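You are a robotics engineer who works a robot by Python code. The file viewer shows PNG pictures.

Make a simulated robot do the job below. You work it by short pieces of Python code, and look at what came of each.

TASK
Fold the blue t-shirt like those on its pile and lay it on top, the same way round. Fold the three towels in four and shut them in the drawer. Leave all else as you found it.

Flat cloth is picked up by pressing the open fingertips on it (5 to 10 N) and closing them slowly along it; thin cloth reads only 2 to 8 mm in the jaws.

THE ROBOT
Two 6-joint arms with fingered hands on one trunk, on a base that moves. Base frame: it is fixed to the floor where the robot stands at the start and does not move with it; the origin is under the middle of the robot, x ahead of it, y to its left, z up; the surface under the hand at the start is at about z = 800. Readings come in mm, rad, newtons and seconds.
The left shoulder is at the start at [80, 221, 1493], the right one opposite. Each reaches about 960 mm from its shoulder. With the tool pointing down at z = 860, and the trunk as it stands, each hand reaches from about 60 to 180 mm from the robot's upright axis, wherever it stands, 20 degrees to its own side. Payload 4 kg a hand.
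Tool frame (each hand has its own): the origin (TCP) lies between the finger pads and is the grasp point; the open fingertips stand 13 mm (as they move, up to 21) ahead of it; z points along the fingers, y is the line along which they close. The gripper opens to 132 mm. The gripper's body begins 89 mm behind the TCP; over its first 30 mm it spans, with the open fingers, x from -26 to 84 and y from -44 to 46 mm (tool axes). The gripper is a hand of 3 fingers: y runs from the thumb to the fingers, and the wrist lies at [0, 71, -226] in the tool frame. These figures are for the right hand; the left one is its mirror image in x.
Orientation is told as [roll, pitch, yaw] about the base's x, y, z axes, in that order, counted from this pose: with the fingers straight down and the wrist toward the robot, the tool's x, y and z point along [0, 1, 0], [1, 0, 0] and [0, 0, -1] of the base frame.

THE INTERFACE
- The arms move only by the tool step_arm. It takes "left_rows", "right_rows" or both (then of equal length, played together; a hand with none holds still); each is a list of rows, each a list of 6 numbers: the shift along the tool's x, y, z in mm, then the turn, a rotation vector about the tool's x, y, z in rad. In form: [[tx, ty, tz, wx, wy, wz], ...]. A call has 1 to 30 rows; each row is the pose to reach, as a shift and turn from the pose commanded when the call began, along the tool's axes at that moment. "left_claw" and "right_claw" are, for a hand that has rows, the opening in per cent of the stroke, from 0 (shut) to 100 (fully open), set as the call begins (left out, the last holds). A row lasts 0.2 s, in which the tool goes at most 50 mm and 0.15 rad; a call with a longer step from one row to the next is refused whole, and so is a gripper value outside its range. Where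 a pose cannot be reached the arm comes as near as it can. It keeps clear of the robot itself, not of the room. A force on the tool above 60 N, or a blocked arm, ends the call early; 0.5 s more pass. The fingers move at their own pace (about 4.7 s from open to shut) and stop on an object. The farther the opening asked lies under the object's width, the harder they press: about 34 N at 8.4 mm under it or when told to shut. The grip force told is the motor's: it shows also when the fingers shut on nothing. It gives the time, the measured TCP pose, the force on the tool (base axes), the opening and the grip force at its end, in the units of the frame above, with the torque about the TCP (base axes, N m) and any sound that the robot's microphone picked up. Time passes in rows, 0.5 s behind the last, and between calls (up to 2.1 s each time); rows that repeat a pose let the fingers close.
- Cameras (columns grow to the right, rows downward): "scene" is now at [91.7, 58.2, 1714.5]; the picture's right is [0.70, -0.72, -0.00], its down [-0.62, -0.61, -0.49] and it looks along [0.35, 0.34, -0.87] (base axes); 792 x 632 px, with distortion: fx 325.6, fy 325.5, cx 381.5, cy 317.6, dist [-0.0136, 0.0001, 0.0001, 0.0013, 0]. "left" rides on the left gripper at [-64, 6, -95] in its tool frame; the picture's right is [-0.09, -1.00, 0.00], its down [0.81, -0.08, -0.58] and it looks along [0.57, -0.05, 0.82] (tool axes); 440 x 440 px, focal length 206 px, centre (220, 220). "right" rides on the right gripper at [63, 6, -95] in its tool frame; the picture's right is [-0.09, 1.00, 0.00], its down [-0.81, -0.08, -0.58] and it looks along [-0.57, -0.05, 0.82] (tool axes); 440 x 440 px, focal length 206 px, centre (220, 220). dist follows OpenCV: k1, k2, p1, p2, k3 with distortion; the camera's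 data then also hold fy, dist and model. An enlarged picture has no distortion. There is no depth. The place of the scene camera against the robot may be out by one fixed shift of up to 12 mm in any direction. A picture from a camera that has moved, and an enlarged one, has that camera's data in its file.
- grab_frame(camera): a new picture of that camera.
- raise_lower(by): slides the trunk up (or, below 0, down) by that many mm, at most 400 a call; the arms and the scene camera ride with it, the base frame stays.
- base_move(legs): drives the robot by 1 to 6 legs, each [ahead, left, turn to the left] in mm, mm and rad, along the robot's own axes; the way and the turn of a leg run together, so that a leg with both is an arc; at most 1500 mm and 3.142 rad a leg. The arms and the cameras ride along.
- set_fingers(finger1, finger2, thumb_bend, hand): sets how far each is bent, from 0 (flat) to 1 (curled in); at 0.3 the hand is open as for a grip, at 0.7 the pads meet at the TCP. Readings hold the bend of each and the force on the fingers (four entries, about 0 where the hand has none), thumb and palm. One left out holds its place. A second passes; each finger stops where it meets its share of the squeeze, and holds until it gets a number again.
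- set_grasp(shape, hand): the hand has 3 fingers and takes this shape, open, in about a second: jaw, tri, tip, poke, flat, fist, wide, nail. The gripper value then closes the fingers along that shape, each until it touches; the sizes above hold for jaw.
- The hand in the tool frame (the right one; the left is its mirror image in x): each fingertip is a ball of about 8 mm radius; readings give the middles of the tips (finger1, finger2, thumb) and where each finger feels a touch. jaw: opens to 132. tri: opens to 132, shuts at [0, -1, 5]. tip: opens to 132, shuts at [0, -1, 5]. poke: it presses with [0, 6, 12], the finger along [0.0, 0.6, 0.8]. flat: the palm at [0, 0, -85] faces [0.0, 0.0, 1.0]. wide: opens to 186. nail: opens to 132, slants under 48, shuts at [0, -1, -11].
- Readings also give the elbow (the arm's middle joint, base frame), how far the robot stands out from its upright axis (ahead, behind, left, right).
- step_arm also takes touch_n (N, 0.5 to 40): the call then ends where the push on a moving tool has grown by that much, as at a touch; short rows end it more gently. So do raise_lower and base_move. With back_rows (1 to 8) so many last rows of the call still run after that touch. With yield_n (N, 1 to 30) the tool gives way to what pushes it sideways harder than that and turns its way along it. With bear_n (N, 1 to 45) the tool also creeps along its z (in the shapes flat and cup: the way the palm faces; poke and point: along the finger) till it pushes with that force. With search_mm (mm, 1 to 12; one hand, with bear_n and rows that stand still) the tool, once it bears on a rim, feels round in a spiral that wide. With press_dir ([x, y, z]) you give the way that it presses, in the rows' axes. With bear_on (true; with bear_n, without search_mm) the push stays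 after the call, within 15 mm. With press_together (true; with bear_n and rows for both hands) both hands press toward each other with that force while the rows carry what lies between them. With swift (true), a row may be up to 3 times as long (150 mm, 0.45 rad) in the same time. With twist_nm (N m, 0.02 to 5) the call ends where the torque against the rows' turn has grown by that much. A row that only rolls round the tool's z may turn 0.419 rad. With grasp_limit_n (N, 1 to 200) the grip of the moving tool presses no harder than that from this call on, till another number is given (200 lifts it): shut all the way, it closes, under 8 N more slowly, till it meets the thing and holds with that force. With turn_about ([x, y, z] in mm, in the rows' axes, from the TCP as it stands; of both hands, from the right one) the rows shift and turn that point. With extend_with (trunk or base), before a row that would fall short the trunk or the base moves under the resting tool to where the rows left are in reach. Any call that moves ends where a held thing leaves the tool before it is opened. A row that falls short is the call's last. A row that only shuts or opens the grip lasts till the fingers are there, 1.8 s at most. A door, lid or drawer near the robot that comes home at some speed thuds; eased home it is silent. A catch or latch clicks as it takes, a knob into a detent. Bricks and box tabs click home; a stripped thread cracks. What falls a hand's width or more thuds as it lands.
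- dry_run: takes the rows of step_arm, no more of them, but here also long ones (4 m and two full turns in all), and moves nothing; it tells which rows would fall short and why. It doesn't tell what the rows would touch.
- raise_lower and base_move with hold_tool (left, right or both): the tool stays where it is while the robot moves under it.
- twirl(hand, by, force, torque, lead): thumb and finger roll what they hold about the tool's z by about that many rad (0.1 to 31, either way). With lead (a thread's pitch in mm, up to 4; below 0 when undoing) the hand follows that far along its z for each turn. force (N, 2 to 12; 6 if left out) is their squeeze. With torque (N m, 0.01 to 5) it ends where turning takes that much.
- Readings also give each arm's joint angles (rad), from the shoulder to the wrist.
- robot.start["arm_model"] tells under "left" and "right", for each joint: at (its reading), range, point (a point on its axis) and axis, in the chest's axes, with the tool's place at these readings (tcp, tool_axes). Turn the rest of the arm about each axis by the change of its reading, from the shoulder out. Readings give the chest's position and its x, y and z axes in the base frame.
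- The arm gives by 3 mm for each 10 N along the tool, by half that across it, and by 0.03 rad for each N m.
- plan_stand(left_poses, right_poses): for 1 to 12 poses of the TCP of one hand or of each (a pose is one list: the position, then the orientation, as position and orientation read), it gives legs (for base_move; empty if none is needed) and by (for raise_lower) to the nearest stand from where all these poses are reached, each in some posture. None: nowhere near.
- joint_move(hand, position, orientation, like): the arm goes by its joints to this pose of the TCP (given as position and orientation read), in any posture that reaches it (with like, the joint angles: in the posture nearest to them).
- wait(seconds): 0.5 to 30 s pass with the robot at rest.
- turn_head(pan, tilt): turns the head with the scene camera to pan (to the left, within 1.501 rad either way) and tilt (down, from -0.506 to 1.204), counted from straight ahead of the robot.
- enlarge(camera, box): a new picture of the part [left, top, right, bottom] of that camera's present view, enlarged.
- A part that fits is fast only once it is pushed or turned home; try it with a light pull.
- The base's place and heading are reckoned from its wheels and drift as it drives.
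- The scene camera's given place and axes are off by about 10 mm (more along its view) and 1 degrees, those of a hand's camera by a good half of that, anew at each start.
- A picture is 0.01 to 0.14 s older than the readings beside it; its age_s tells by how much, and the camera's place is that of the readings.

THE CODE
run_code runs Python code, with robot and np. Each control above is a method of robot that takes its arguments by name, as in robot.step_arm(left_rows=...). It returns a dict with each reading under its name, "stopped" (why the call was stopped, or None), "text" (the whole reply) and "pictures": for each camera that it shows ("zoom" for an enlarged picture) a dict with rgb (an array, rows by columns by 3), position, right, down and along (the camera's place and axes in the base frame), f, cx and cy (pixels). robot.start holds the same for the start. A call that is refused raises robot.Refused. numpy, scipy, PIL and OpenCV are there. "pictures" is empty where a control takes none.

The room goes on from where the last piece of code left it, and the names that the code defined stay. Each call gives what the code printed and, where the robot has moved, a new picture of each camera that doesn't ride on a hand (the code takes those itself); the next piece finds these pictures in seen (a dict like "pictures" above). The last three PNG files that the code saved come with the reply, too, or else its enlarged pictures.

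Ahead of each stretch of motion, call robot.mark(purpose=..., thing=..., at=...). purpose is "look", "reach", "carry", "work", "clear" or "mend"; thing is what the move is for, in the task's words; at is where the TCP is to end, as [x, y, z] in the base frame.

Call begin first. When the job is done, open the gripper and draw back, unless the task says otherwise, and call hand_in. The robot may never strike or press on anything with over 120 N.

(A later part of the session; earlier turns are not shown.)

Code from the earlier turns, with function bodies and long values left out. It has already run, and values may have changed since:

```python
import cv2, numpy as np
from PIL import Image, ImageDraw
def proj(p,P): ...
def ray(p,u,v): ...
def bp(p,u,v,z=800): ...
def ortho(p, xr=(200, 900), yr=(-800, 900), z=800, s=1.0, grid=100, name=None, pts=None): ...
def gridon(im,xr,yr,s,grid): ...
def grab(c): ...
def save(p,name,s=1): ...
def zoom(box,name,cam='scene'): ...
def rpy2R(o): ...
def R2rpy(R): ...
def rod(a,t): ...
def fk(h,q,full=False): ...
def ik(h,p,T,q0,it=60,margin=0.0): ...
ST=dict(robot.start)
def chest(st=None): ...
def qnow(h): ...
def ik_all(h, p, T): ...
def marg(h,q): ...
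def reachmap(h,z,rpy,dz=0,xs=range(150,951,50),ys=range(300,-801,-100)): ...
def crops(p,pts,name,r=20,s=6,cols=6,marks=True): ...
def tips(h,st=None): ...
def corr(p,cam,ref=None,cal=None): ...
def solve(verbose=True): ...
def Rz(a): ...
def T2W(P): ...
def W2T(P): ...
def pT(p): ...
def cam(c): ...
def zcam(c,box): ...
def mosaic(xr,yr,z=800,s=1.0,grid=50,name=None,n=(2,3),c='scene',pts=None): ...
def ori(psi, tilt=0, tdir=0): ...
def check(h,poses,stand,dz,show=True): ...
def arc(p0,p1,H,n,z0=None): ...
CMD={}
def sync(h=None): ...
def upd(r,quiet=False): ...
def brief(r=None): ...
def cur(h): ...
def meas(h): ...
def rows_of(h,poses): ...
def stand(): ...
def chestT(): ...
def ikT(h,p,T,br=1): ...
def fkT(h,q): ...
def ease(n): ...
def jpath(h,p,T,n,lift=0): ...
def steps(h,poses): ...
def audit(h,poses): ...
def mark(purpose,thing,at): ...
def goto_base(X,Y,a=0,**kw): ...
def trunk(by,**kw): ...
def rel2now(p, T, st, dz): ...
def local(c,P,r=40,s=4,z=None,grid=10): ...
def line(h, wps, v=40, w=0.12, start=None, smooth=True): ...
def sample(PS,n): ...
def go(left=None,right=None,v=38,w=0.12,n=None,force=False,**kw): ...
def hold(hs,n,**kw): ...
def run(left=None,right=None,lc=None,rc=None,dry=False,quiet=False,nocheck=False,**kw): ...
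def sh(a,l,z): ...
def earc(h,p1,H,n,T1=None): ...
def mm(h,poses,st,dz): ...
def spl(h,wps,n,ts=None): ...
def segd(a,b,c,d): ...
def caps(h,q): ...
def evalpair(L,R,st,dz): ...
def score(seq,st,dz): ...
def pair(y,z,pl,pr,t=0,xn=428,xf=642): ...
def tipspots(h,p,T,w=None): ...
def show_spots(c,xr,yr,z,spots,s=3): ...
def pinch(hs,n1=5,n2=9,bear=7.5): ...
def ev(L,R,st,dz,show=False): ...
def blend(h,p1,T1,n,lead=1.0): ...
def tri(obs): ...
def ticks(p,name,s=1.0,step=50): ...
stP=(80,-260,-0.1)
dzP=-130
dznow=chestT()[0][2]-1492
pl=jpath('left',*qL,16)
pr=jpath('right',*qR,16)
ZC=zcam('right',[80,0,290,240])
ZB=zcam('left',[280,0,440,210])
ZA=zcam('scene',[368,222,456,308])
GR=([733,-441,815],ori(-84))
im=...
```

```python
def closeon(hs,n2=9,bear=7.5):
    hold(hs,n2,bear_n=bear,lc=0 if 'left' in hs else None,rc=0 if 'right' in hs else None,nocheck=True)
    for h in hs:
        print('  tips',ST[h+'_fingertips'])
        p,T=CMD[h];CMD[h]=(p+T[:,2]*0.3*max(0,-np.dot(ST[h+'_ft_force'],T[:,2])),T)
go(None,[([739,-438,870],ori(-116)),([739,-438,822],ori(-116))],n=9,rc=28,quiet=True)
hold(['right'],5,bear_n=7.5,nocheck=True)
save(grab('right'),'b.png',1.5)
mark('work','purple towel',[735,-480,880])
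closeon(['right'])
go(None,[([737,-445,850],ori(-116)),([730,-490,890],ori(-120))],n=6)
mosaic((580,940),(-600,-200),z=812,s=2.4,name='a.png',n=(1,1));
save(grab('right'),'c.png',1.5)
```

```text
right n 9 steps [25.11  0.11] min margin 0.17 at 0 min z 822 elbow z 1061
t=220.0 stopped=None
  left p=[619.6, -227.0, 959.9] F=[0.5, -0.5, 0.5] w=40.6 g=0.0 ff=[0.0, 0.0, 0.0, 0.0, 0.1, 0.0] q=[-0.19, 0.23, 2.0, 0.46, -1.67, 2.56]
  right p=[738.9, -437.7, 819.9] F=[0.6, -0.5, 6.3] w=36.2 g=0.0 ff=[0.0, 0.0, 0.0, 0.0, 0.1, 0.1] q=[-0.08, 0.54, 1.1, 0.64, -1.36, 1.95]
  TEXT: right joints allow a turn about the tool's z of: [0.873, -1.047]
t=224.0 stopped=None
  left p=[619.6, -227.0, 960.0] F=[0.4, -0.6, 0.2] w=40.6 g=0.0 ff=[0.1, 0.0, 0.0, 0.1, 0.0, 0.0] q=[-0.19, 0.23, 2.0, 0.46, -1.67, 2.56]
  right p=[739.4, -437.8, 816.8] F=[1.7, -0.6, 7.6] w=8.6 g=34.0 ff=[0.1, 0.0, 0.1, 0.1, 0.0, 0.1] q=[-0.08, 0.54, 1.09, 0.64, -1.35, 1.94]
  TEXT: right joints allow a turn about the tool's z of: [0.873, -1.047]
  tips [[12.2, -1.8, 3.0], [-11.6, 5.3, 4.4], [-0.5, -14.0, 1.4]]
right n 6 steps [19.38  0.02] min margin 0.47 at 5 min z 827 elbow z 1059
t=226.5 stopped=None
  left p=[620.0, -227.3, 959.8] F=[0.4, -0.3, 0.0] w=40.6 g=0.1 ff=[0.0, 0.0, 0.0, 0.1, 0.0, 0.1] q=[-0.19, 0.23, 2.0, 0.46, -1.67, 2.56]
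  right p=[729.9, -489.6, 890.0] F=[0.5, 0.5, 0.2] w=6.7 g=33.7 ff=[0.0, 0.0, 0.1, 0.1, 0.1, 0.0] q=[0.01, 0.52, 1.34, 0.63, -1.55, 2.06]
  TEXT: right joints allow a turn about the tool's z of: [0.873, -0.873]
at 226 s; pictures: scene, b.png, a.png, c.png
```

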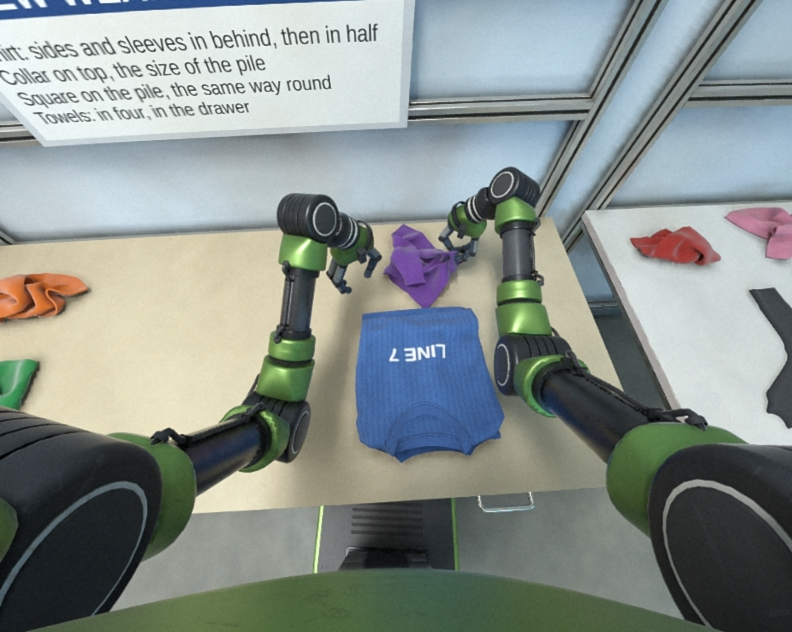

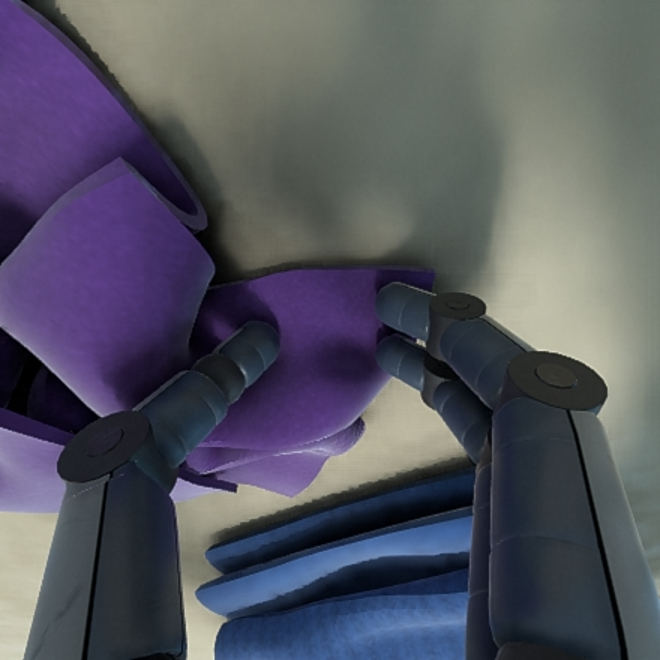

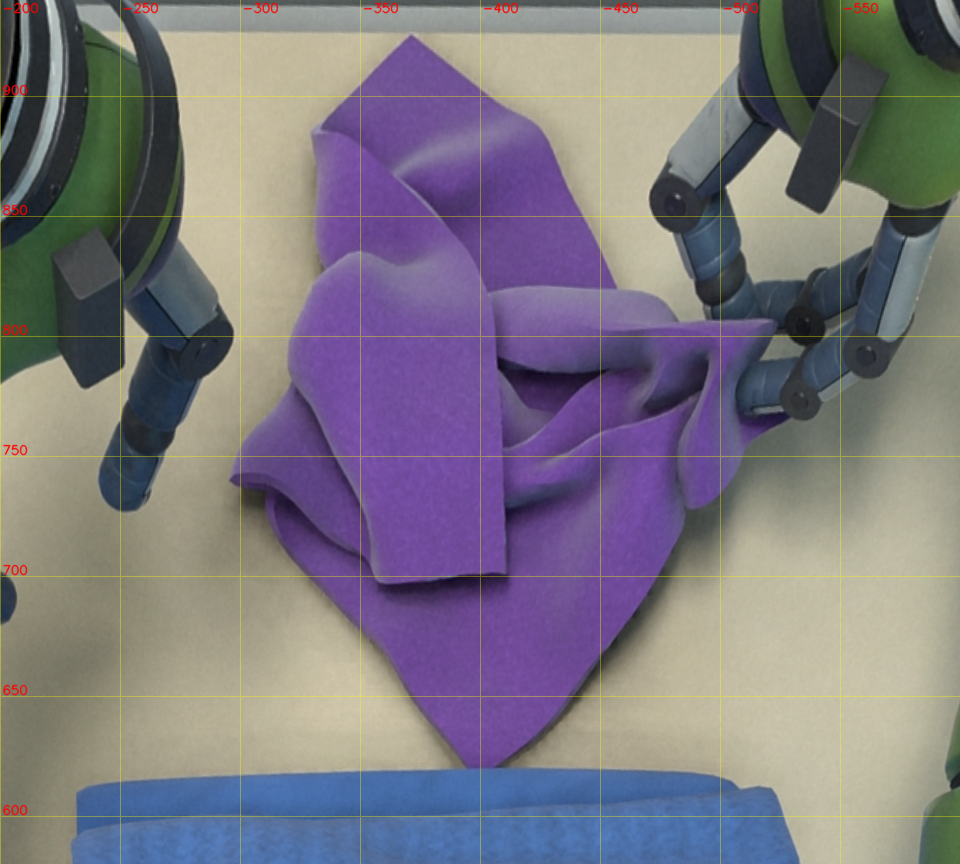

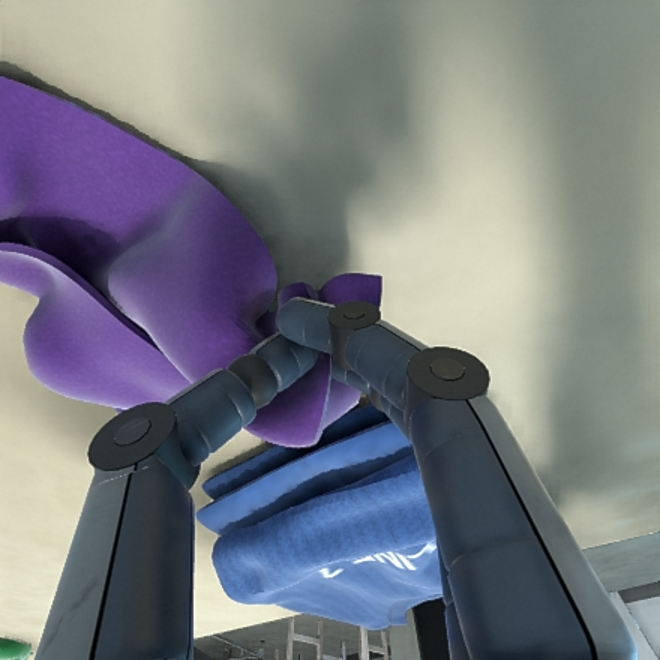

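```python
mark('carry','purple towel',[745,-430,1250])
go([([560,-130,985],ori(120))],[([752,-470,960],ori(-125)),([755,-430,1040],ori(-135))],n=8,quiet=True)
trunk(215)
save(zcam('scene',[340,200,540,400]),'a.png')
save(grab('left'),'b.png',1.5);save(grab('right'),'c.png',1.5)
```

```text
left n 8 steps [17.73  0.  ] min margin 0.13 at 7 min z 963 elbow z 994
right n 8 steps [25.09  0.05] min margin 0.37 at 7 min z 904 elbow z 1061
t=231.6 stopped=None
  left p=[560.3, -129.3, 1197.5] F=[0.4, -0.3, -0.1] w=40.6 g=0.1 ff=[0.0, 0.0, 0.0, 0.1, 0.1, 0.0] q=[0.04, 0.09, 2.27, 0.59, -1.87, 2.48]
  right p=[754.9, -428.7, 1253.8] F=[0.1, 0.2, -0.1] w=6.1 g=33.7 ff=[0.0, 0.0, 0.0, 0.1, 0.0, 0.0] q=[-0.12, 0.68, 1.52, 0.46, -1.65, 2.54]
at 232 s; pictures: scene, a.png, b.png, c.png
```

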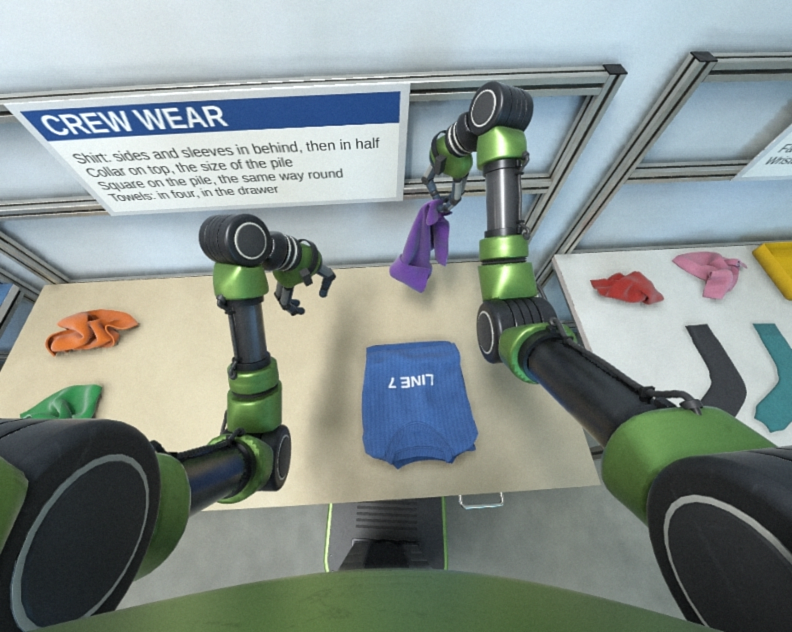

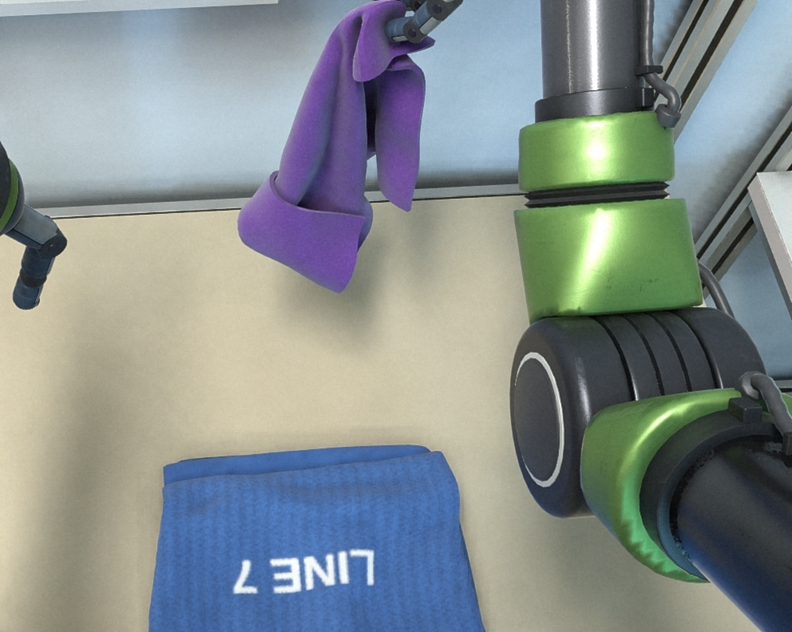

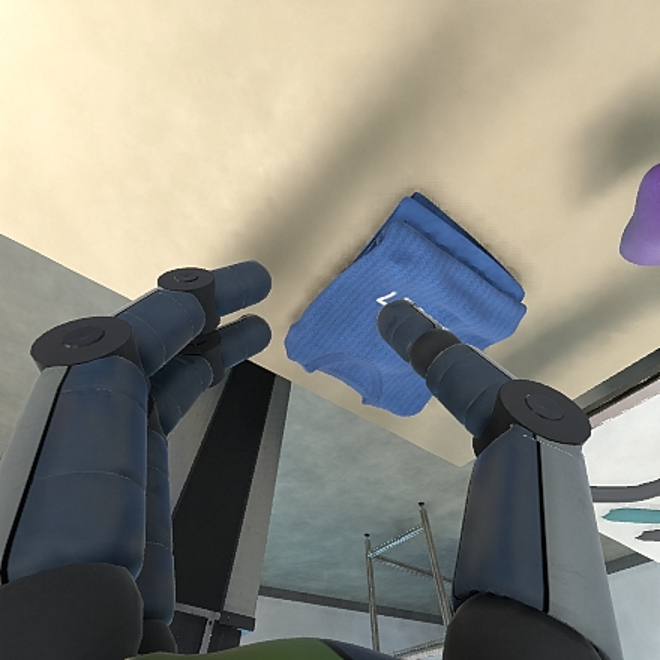

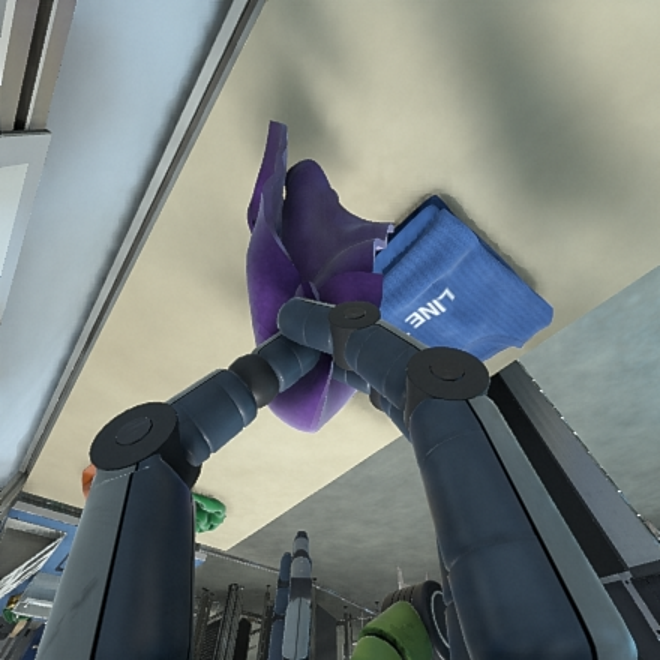

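```python
ZA=zcam('scene',[380,185,470,300]);ticks(ZA,'a.png',1.3)
ZC=zcam('right',[140,70,300,300]);ticks(ZC,'c.png',2)
def onx(p,u,v,x): d=ray(p,u,v);o=p['position'];return o+d*(x-o[0])/d[0]
S=cam('scene')
for uv in((426,291),(443,266),(432,255)): print([onx(S,*uv,x) for x in(720,760)])
```

```text
[array([ 720. , -423.7,  954.4]), array([ 760.  , -435.68,  892.04])]
[array([ 720.  , -456.45, 1073.81]), array([ 760.  , -470.91, 1020.47])]
[array([ 720.  , -420.48, 1122.73]), array([ 760.  , -432.22, 1073.09])]
at 233 s; pictures: a.png, c.png
```

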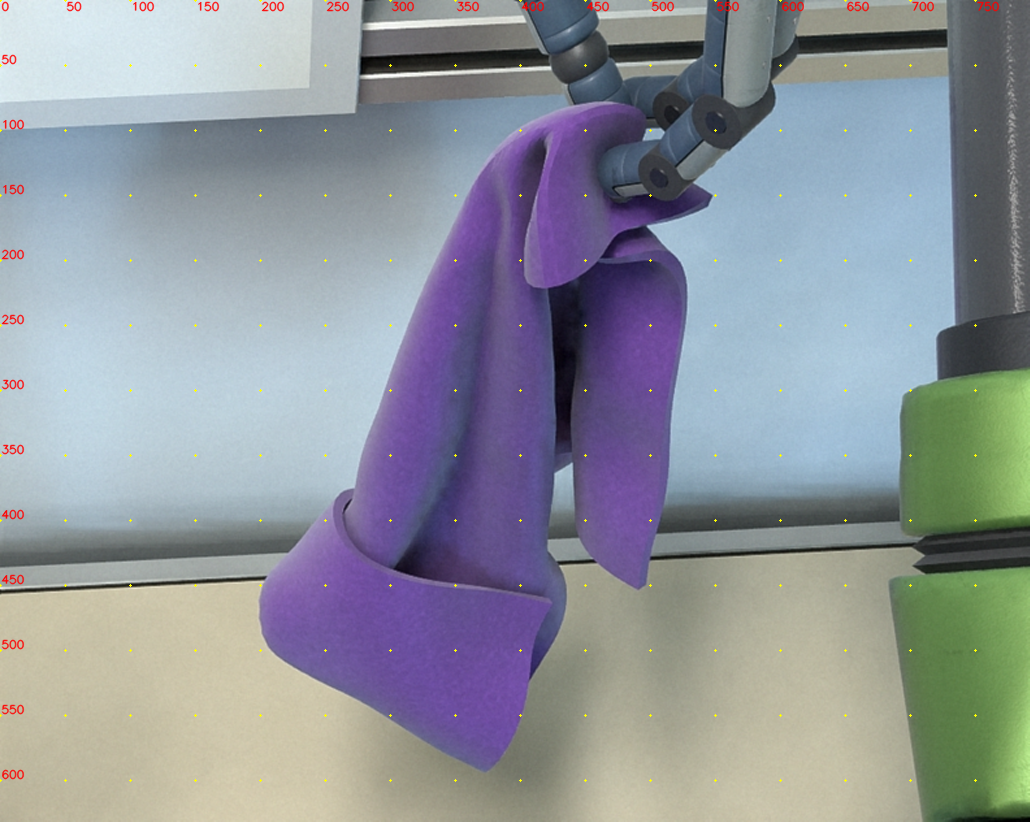

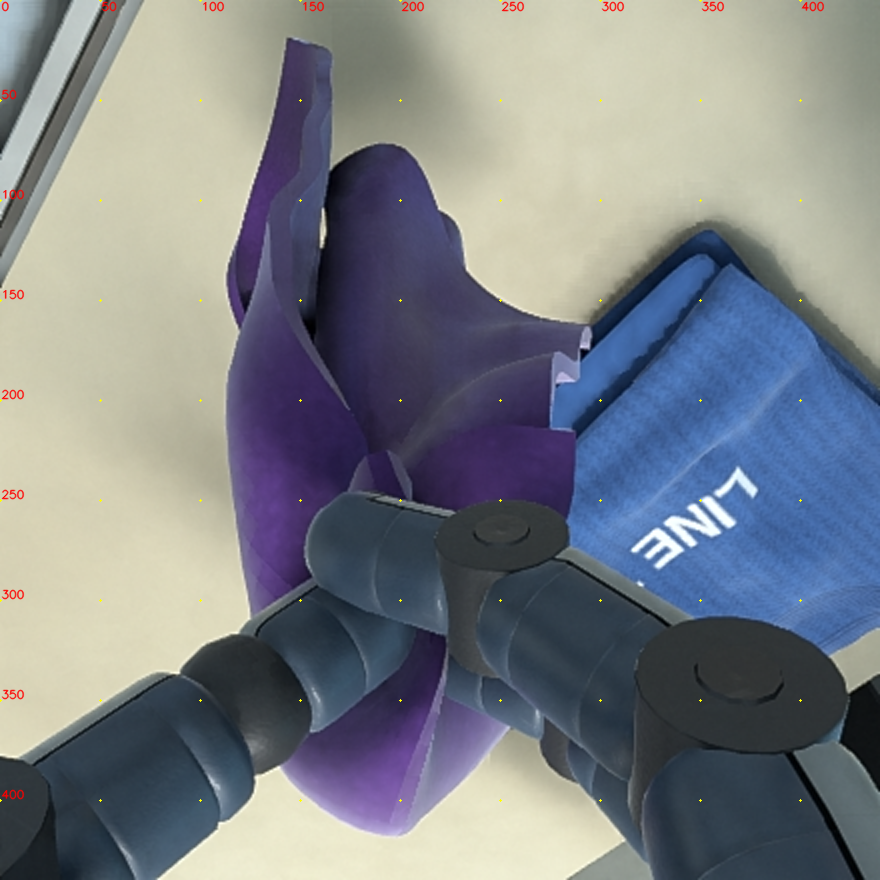

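```python
mark('carry','purple towel',[489,132,1254])
goto_base(-200,230,0)
def onx(p,u,v,x): d=ray(p,u,v);o=p['position'];return o+d*(x-o[0])/d[0]
ZA=zcam('scene',[380,185,470,300]);ticks(ZA,'a.png',1.3)
save(grab('left'),'b.png',1.5);save(grab('right'),'c.png',1.5)
```

```text
t=236.8 stopped=None
  left p=[256.8, 413.8, 1199.0] F=[0.4, -0.5, 0.5] w=40.6 g=0.1 ff=[0.0, 0.0, 0.1, 0.0, 0.1, 0.0] q=[0.04, 0.09, 2.28, 0.59, -1.88, 2.48]
  right p=[481.8, 136.3, 1254.1] F=[0.3, -0.1, -0.5] w=6.1 g=34.6 ff=[0.0, 0.1, 0.1, 0.1, 0.1, 0.1] q=[-0.12, 0.69, 1.52, 0.46, -1.65, 2.54]
  stand [-208.45  235.95   -0.  ]
at 238 s; pictures: scene, a.png, b.png, c.png
```

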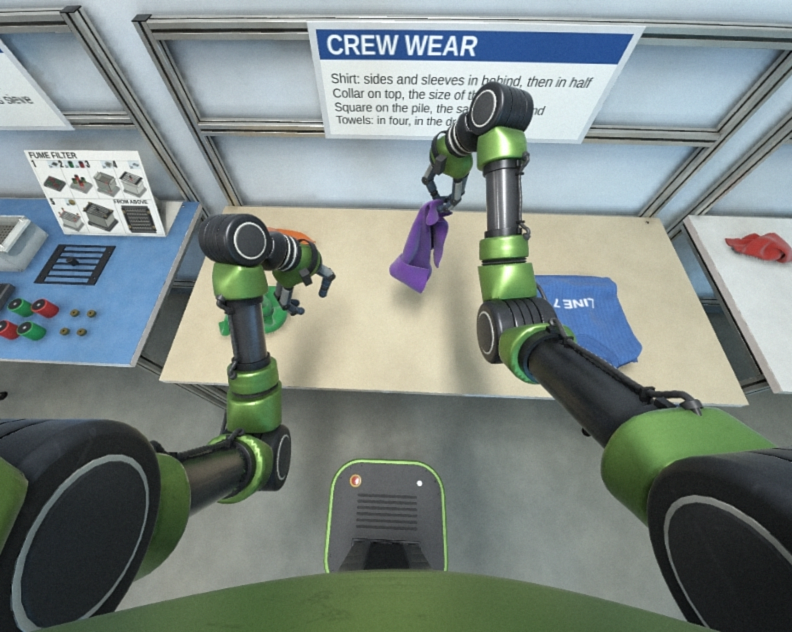

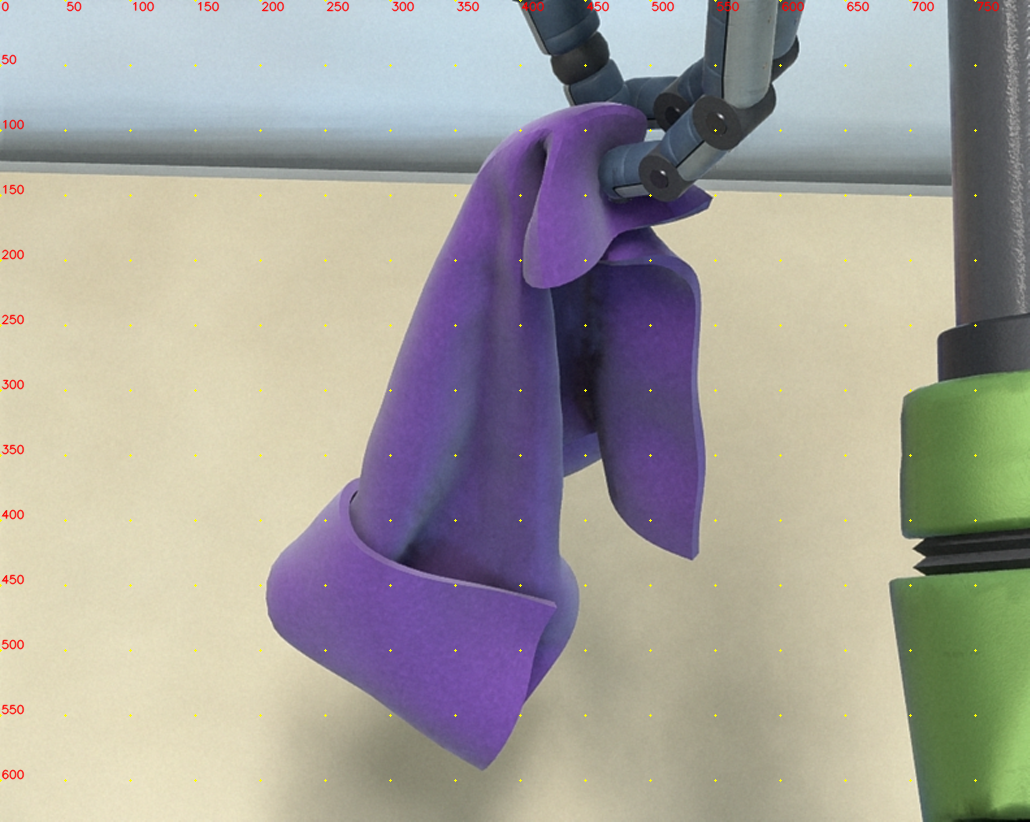

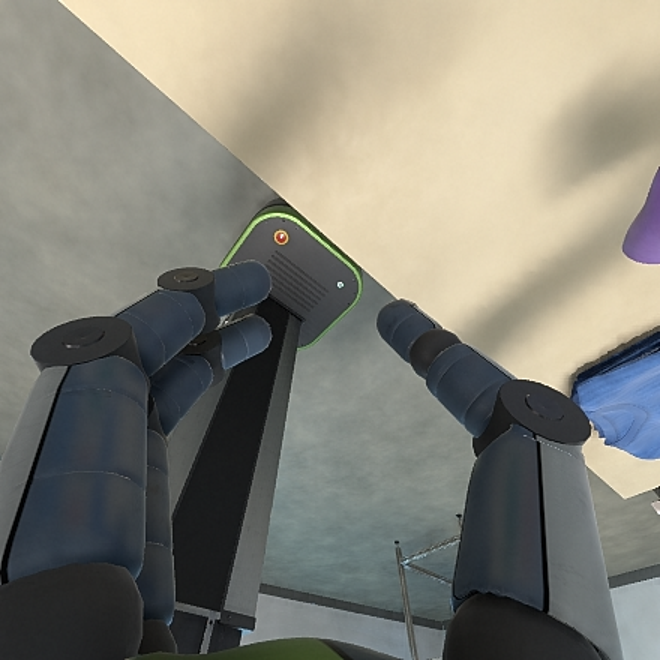

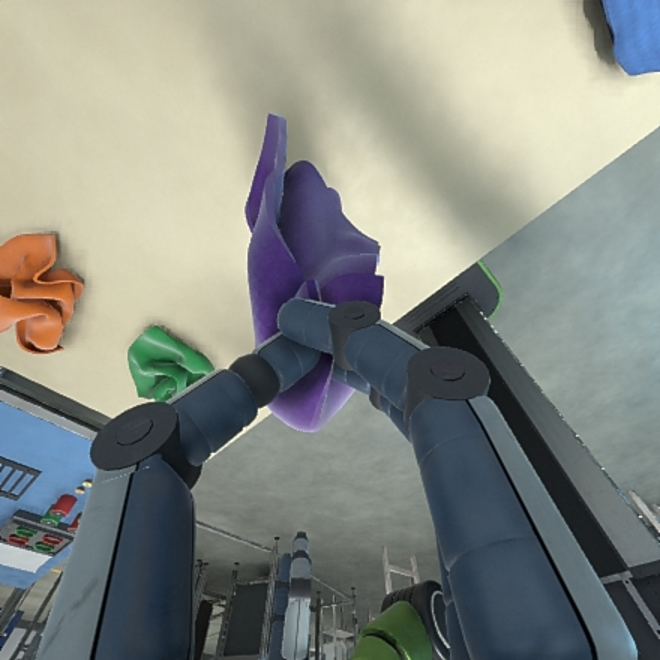

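```python
ZC=zcam('right',[140,60,300,240]);ticks(ZC,'c.png',2)
RC=cam('right')
for nm,uv in (('flap corner',(535,428)),('cuff corner',(427,465)),('bottom',(373,591))):
    for uv2 in ((181,76),(191,78),(253,163),(200,107),(222,128)):
        X,e=tri([(ZA,uv),(RC,uv2)])
        if max(e)<12: print(nm,uv2,X,e)
```

```text
cuff corner (191, 78) [557.89 120.31 914.56] [5.0, 5.0]
cuff corner (253, 163) [ 430.62  131.29 1077.64] [8.2, 8.2]
cuff corner (200, 107) [517.55 131.33 970.07] [8.3, 8.3]
cuff corner (222, 128) [ 479.74  130.25 1015.47] [0.0, 0.0]
bottom (191, 78) [569.28 135.55 756.38] [3.2, 3.2]
bottom (200, 107) [514.49 148.97 843.74] [7.8, 7.8]
bottom (222, 128) [465.05 146.21 913.29] [3.1, 3.1]
at 240 s; pictures: c.png
```

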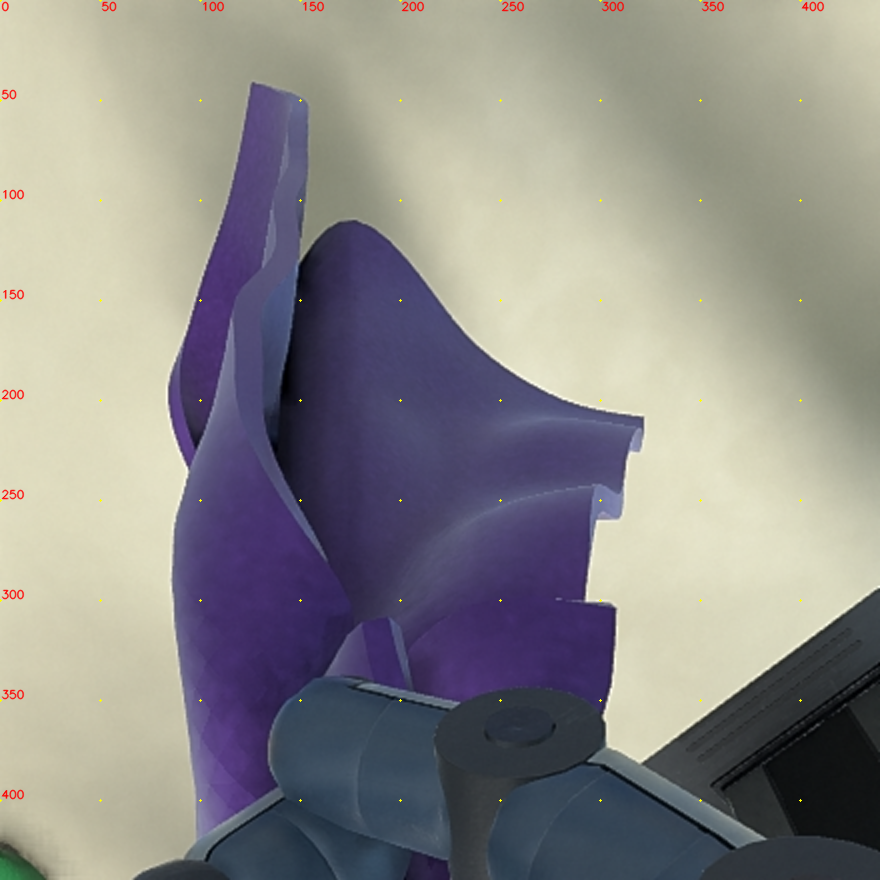

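```python
ZA=zcam('scene',[380,185,470,300]);ZC=zcam('right',[140,60,300,240]);ticks(ZA,'a.png',1.3);ticks(ZC,'c.png',2)
for uv2 in ((126,42),(320,210),(175,110)):
    print(uv2,tri([(ZA,(535,428)),(ZC,uv2)]))
    d=ray(ZC,*uv2);o=ZC['position']
    print([ (np.round(o+d*(z-o[2])/d[2]).tolist(),np.round(proj(ZA,o+d*(z-o[2])/d[2])).tolist()) for z in(1150,1100,1050,1000)])
```

```text
(126, 42) (array([549.29,  95.91, 984.94]), [35.4, 35.4])
[([549.0, 110.0, 1150.0], [500.0, 180.0]), ([554.0, 115.0, 1100.0], [473.0, 246.0]), ([559.0, 121.0, 1050.0], [449.0, 306.0]), ([563.0, 126.0, 1000.0], [427.0, 361.0])]
(320, 210) (array([ 443.82,   95.49, 1095.88]), [5.6, 5.6])
[([463.0, 98.0, 1150.0], [535.0, 317.0]), ([447.0, 101.0, 1100.0], [513.0, 415.0]), ([430.0, 103.0, 1050.0], [493.0, 506.0]), ([413.0, 106.0, 1000.0], [475.0, 589.0])]
(175, 110) (array([ 510.55,  100.96, 1027.43]), [29.3, 29.3])
[([525.0, 113.0, 1150.0], [497.0, 217.0]), ([524.0, 119.0, 1100.0], [468.0, 291.0]), ([522.0, 125.0, 1050.0], [443.0, 359.0]), ([521.0, 132.0, 1000.0], [419.0, 421.0])]
at 240 s; pictures: a.png, c.png
```

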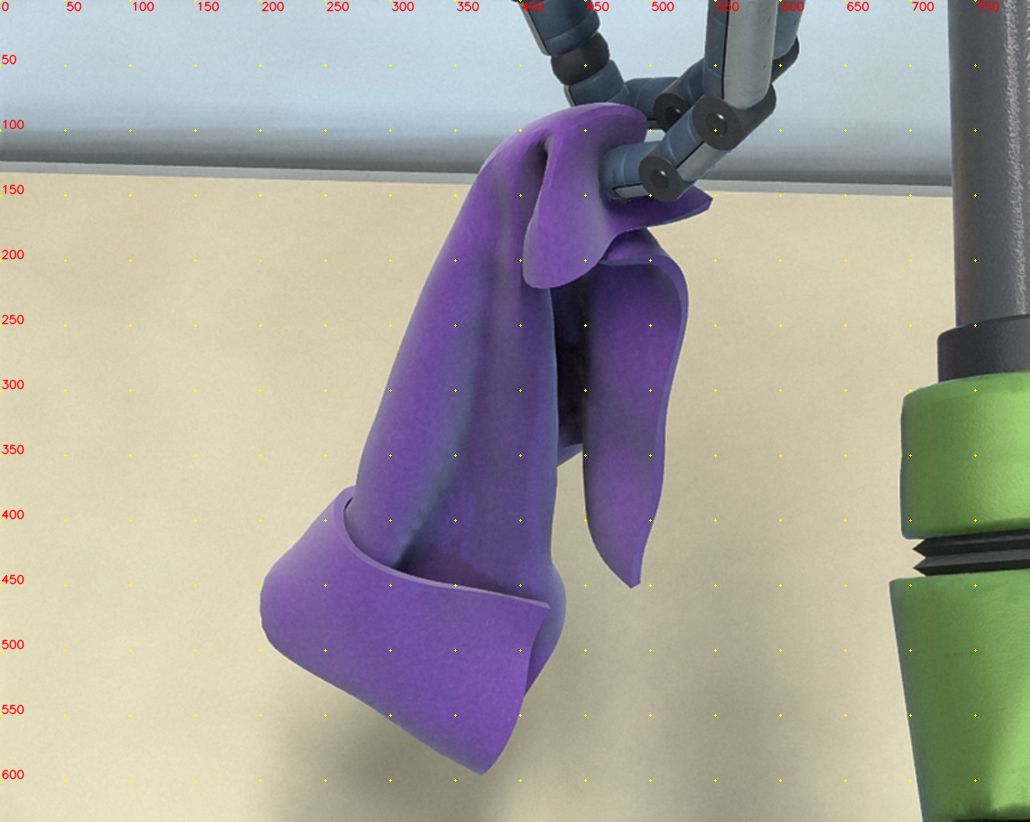

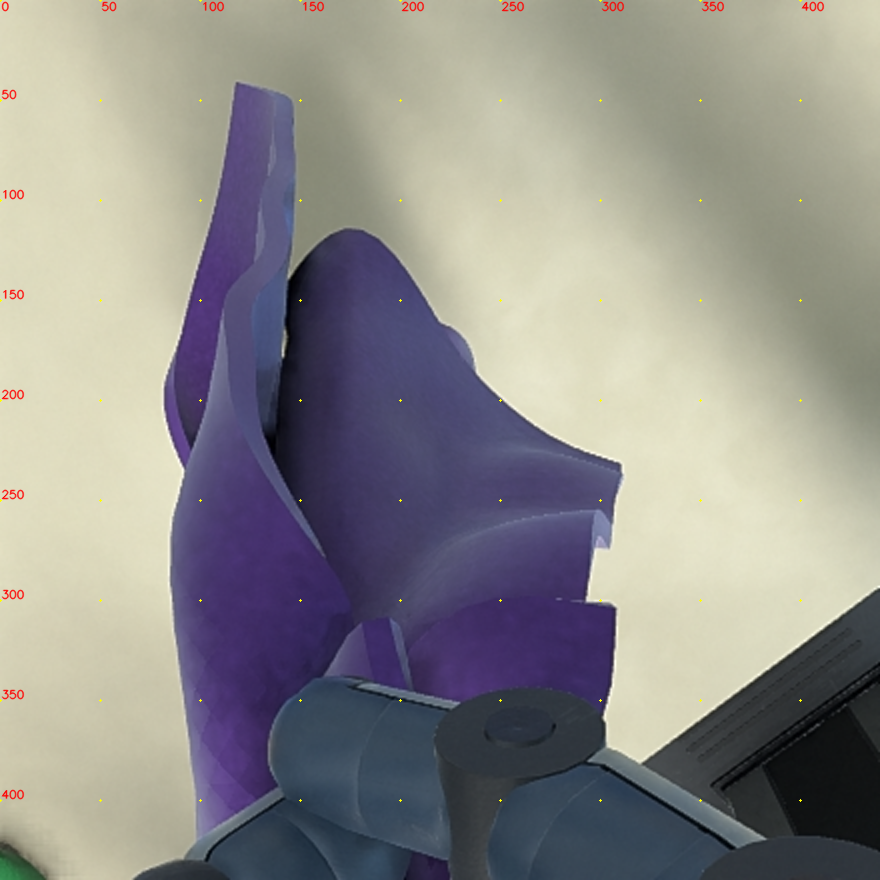

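```python
mark('work','purple towel',[420,60,835])
go([([330,560,1205],ori(130))],[([425,360,1290],ori(-112))],v=22,quiet=True)
trunk(-175)
pr=spl('right',[([424,290,1055],ori(-114)),([422,170,930],ori(-118)),([420,50,832],ori(-120))],18,ts=[0,0.8,2,3.1])
audit('right',pr)
run(None,pr)
mosaic((200,700),(-100,600),z=806,s=1.7,name='a.png',n=(1,2));
save(grab('left'),'b.png',1.5);save(grab('right'),'c.png',1.5)
```

```text
left n 12 steps [16.65  0.01] min margin 0.08 at 9 min z 1199 elbow z 1209
right n 12 steps [23.77  0.03] min margin 0.35 at 4 min z 1256 elbow z 1313
t=246.8 stopped=None
  left p=[329.3, 560.0, 1031.1] F=[0.0, -0.6, 0.6] w=40.6 g=0.1 ff=[0.1, 0.2, 0.0, 0.0, 0.0, 0.1] q=[0.36, 0.33, 1.97, 0.71, -1.93, 2.29]
  right p=[423.7, 359.6, 1116.4] F=[0.6, 0.3, 0.2] w=5.4 g=33.9 ff=[0.0, 0.0, 0.0, 0.0, 0.0, 0.0] q=[-0.49, 0.8, 1.43, 0.43, -1.64, 2.6]
right n 18 steps [31.6   0.01] min margin 0.38 at 0 min z 832 elbow z 1065
t=251.9 stopped=None
  left p=[329.3, 559.5, 1030.3] F=[0.0, -0.6, 0.5] w=40.6 g=0.1 ff=[0.0, 0.0, 0.0, 0.0, 0.0, 0.0] q=[0.36, 0.33, 1.97, 0.71, -1.93, 2.28]
  right p=[421.4, 50.6, 830.3] F=[0.1, 0.3, 0.6] w=5.4 g=33.9 ff=[0.0, 0.0, 0.0, 0.1, 0.1, 0.1] q=[0.05, 0.36, 1.3, 0.63, -1.35, 1.99]
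  TEXT: right joints allow a turn about the tool's z of: [0.873, -1.396]
at 252 s; pictures: scene, a.png, b.png, c.png
```

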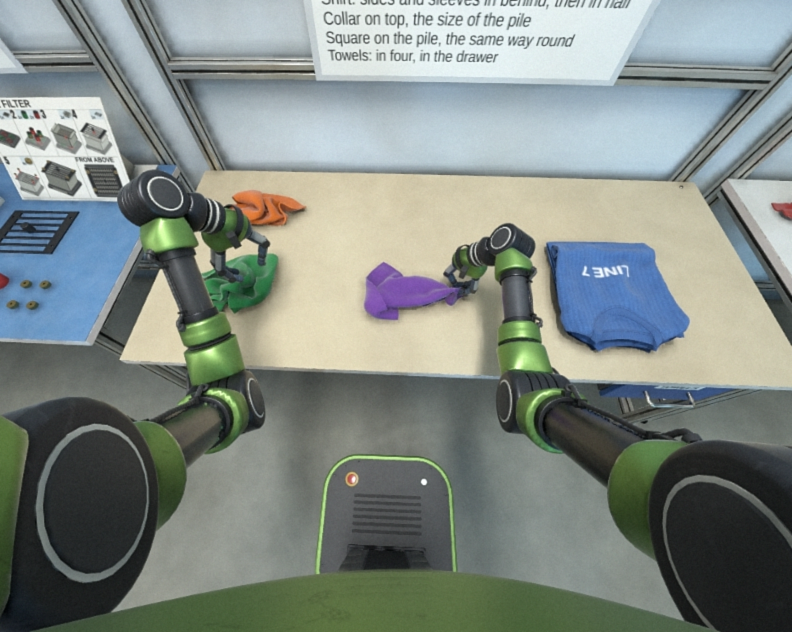

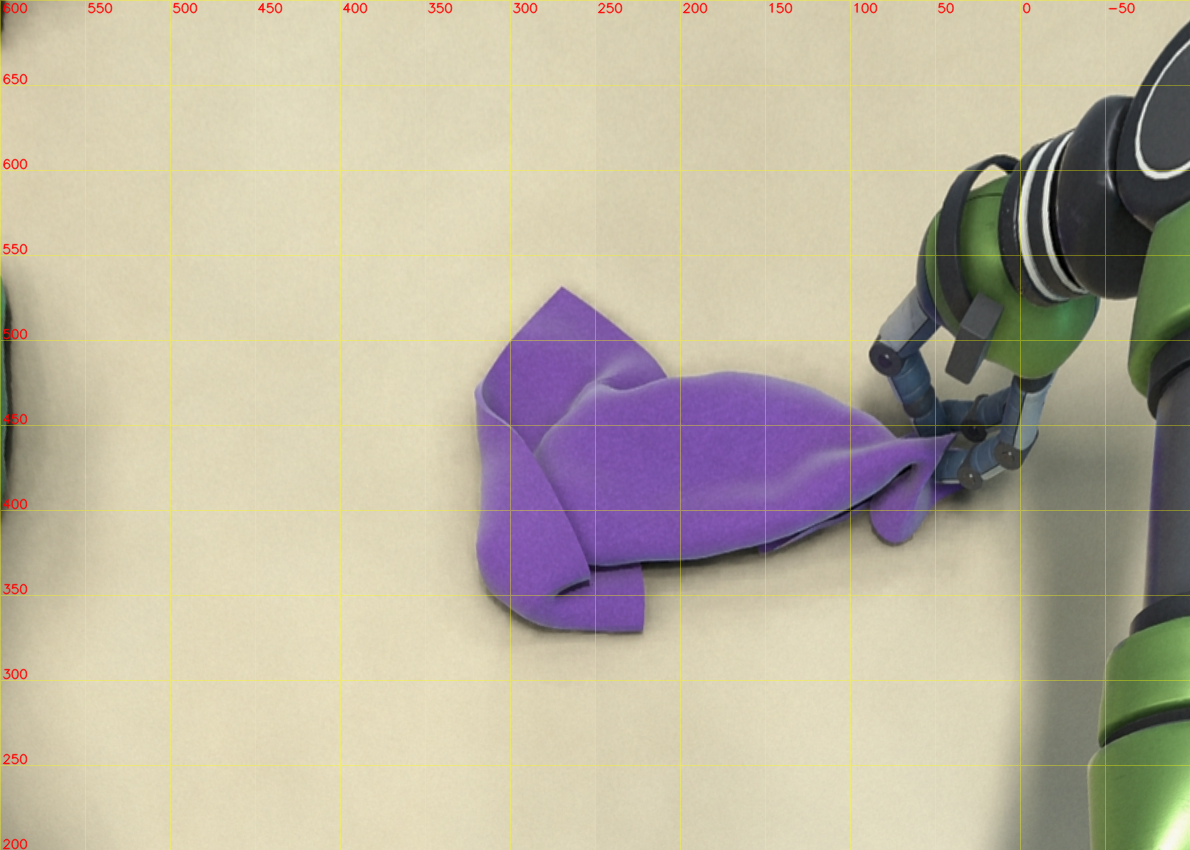

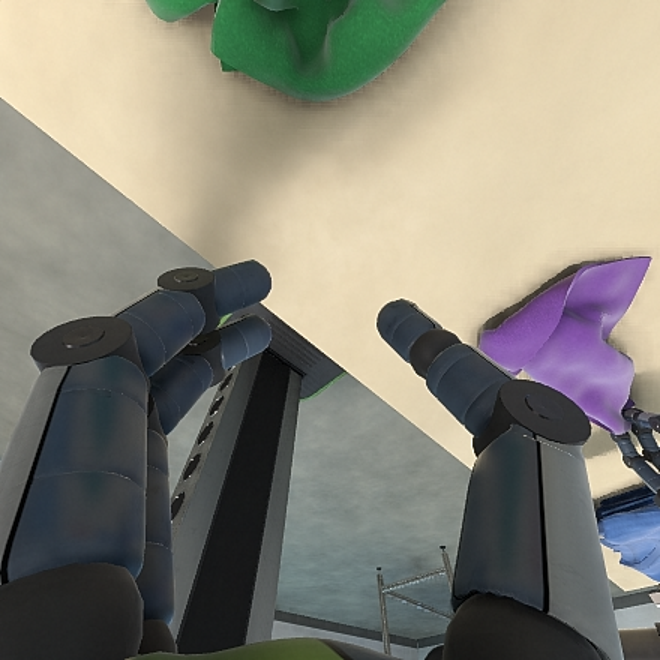

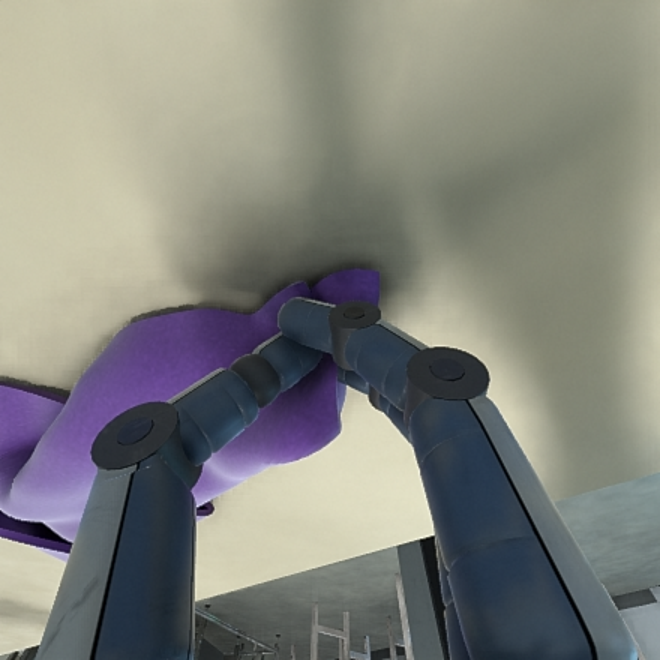

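```python
ZA=zcam('scene',[352,252,482,330]);ticks(ZA,'a.png',1.5)
ZB=zcam('left',[310,160,440,300]);ticks(ZB,'b.png',2)
```

```text
at 252 s; pictures: a.png, b.png
```

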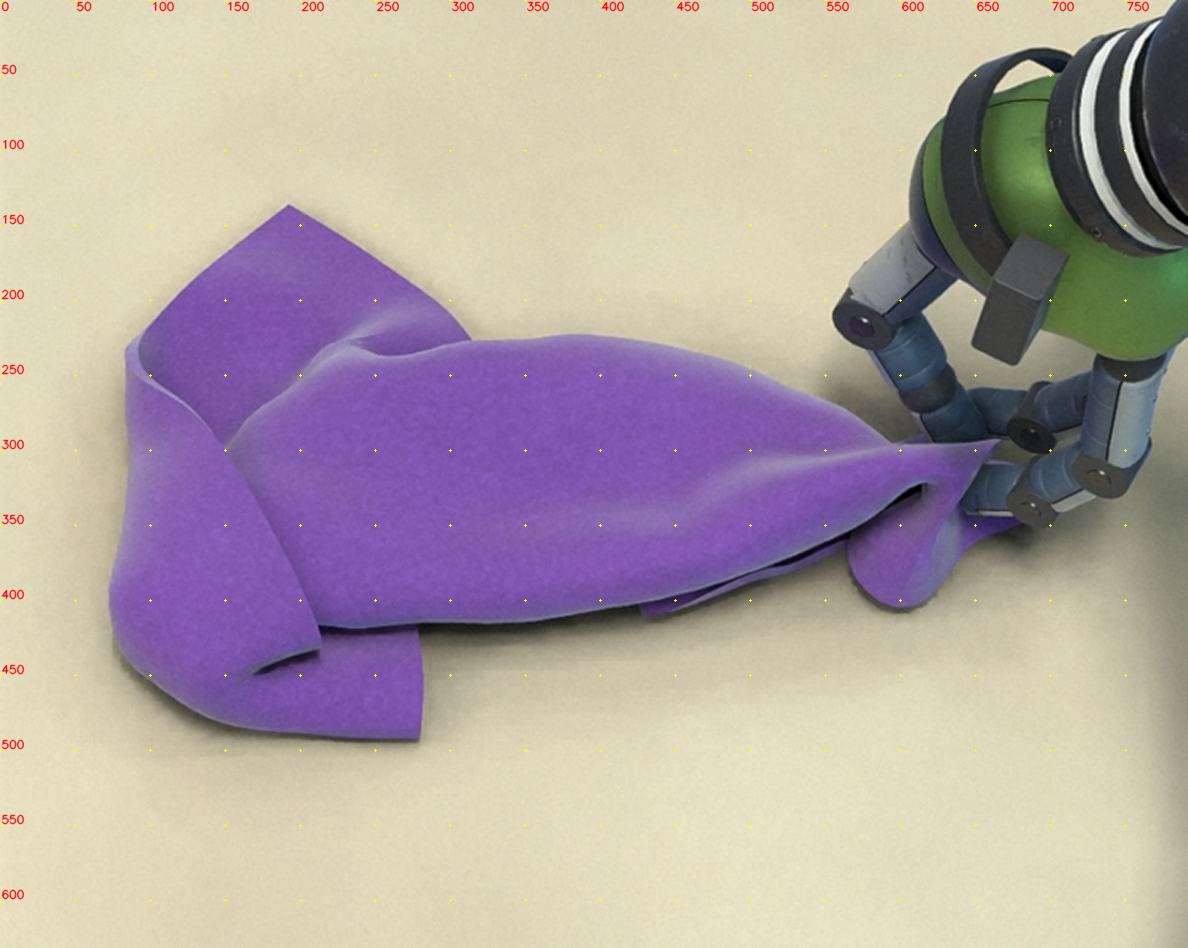

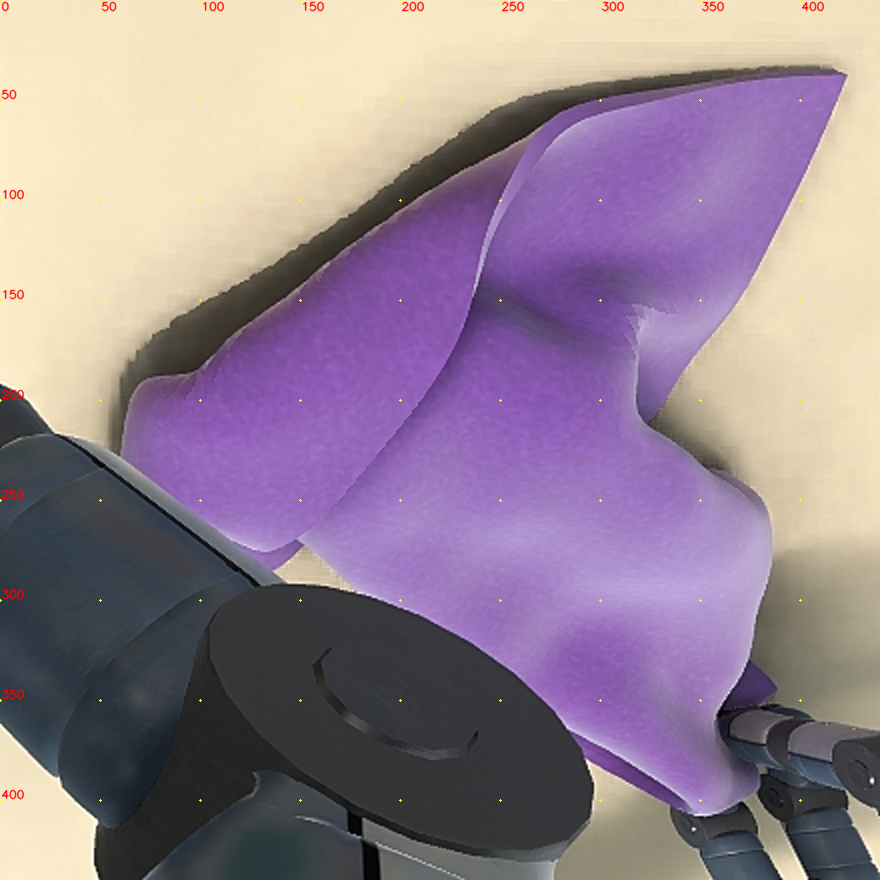

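```python
GL=([492,276,815],ori(158))
mark('reach','purple towel',GL[0])
pl=spl('left',[([440,370,940],ori(150)),([492,276,865],ori(158))],12,ts=[0,1.8,3])
audit('left',pl);run(pl,None,lc=29,quiet=True)
im=np.hstack([show_spots('left',(410,570),(190,350),807,tipspots('left',*GL)),show_spots('scene',(410,570),(190,350),807,tipspots('left',*GL))]);Image.fromarray(im).save('a.png')
```

```text
left n 12 steps [38.27  0.06] min margin 0.00 at 11 min z 865 elbow z 1059
at 255 s; pictures: scene, a.png
```

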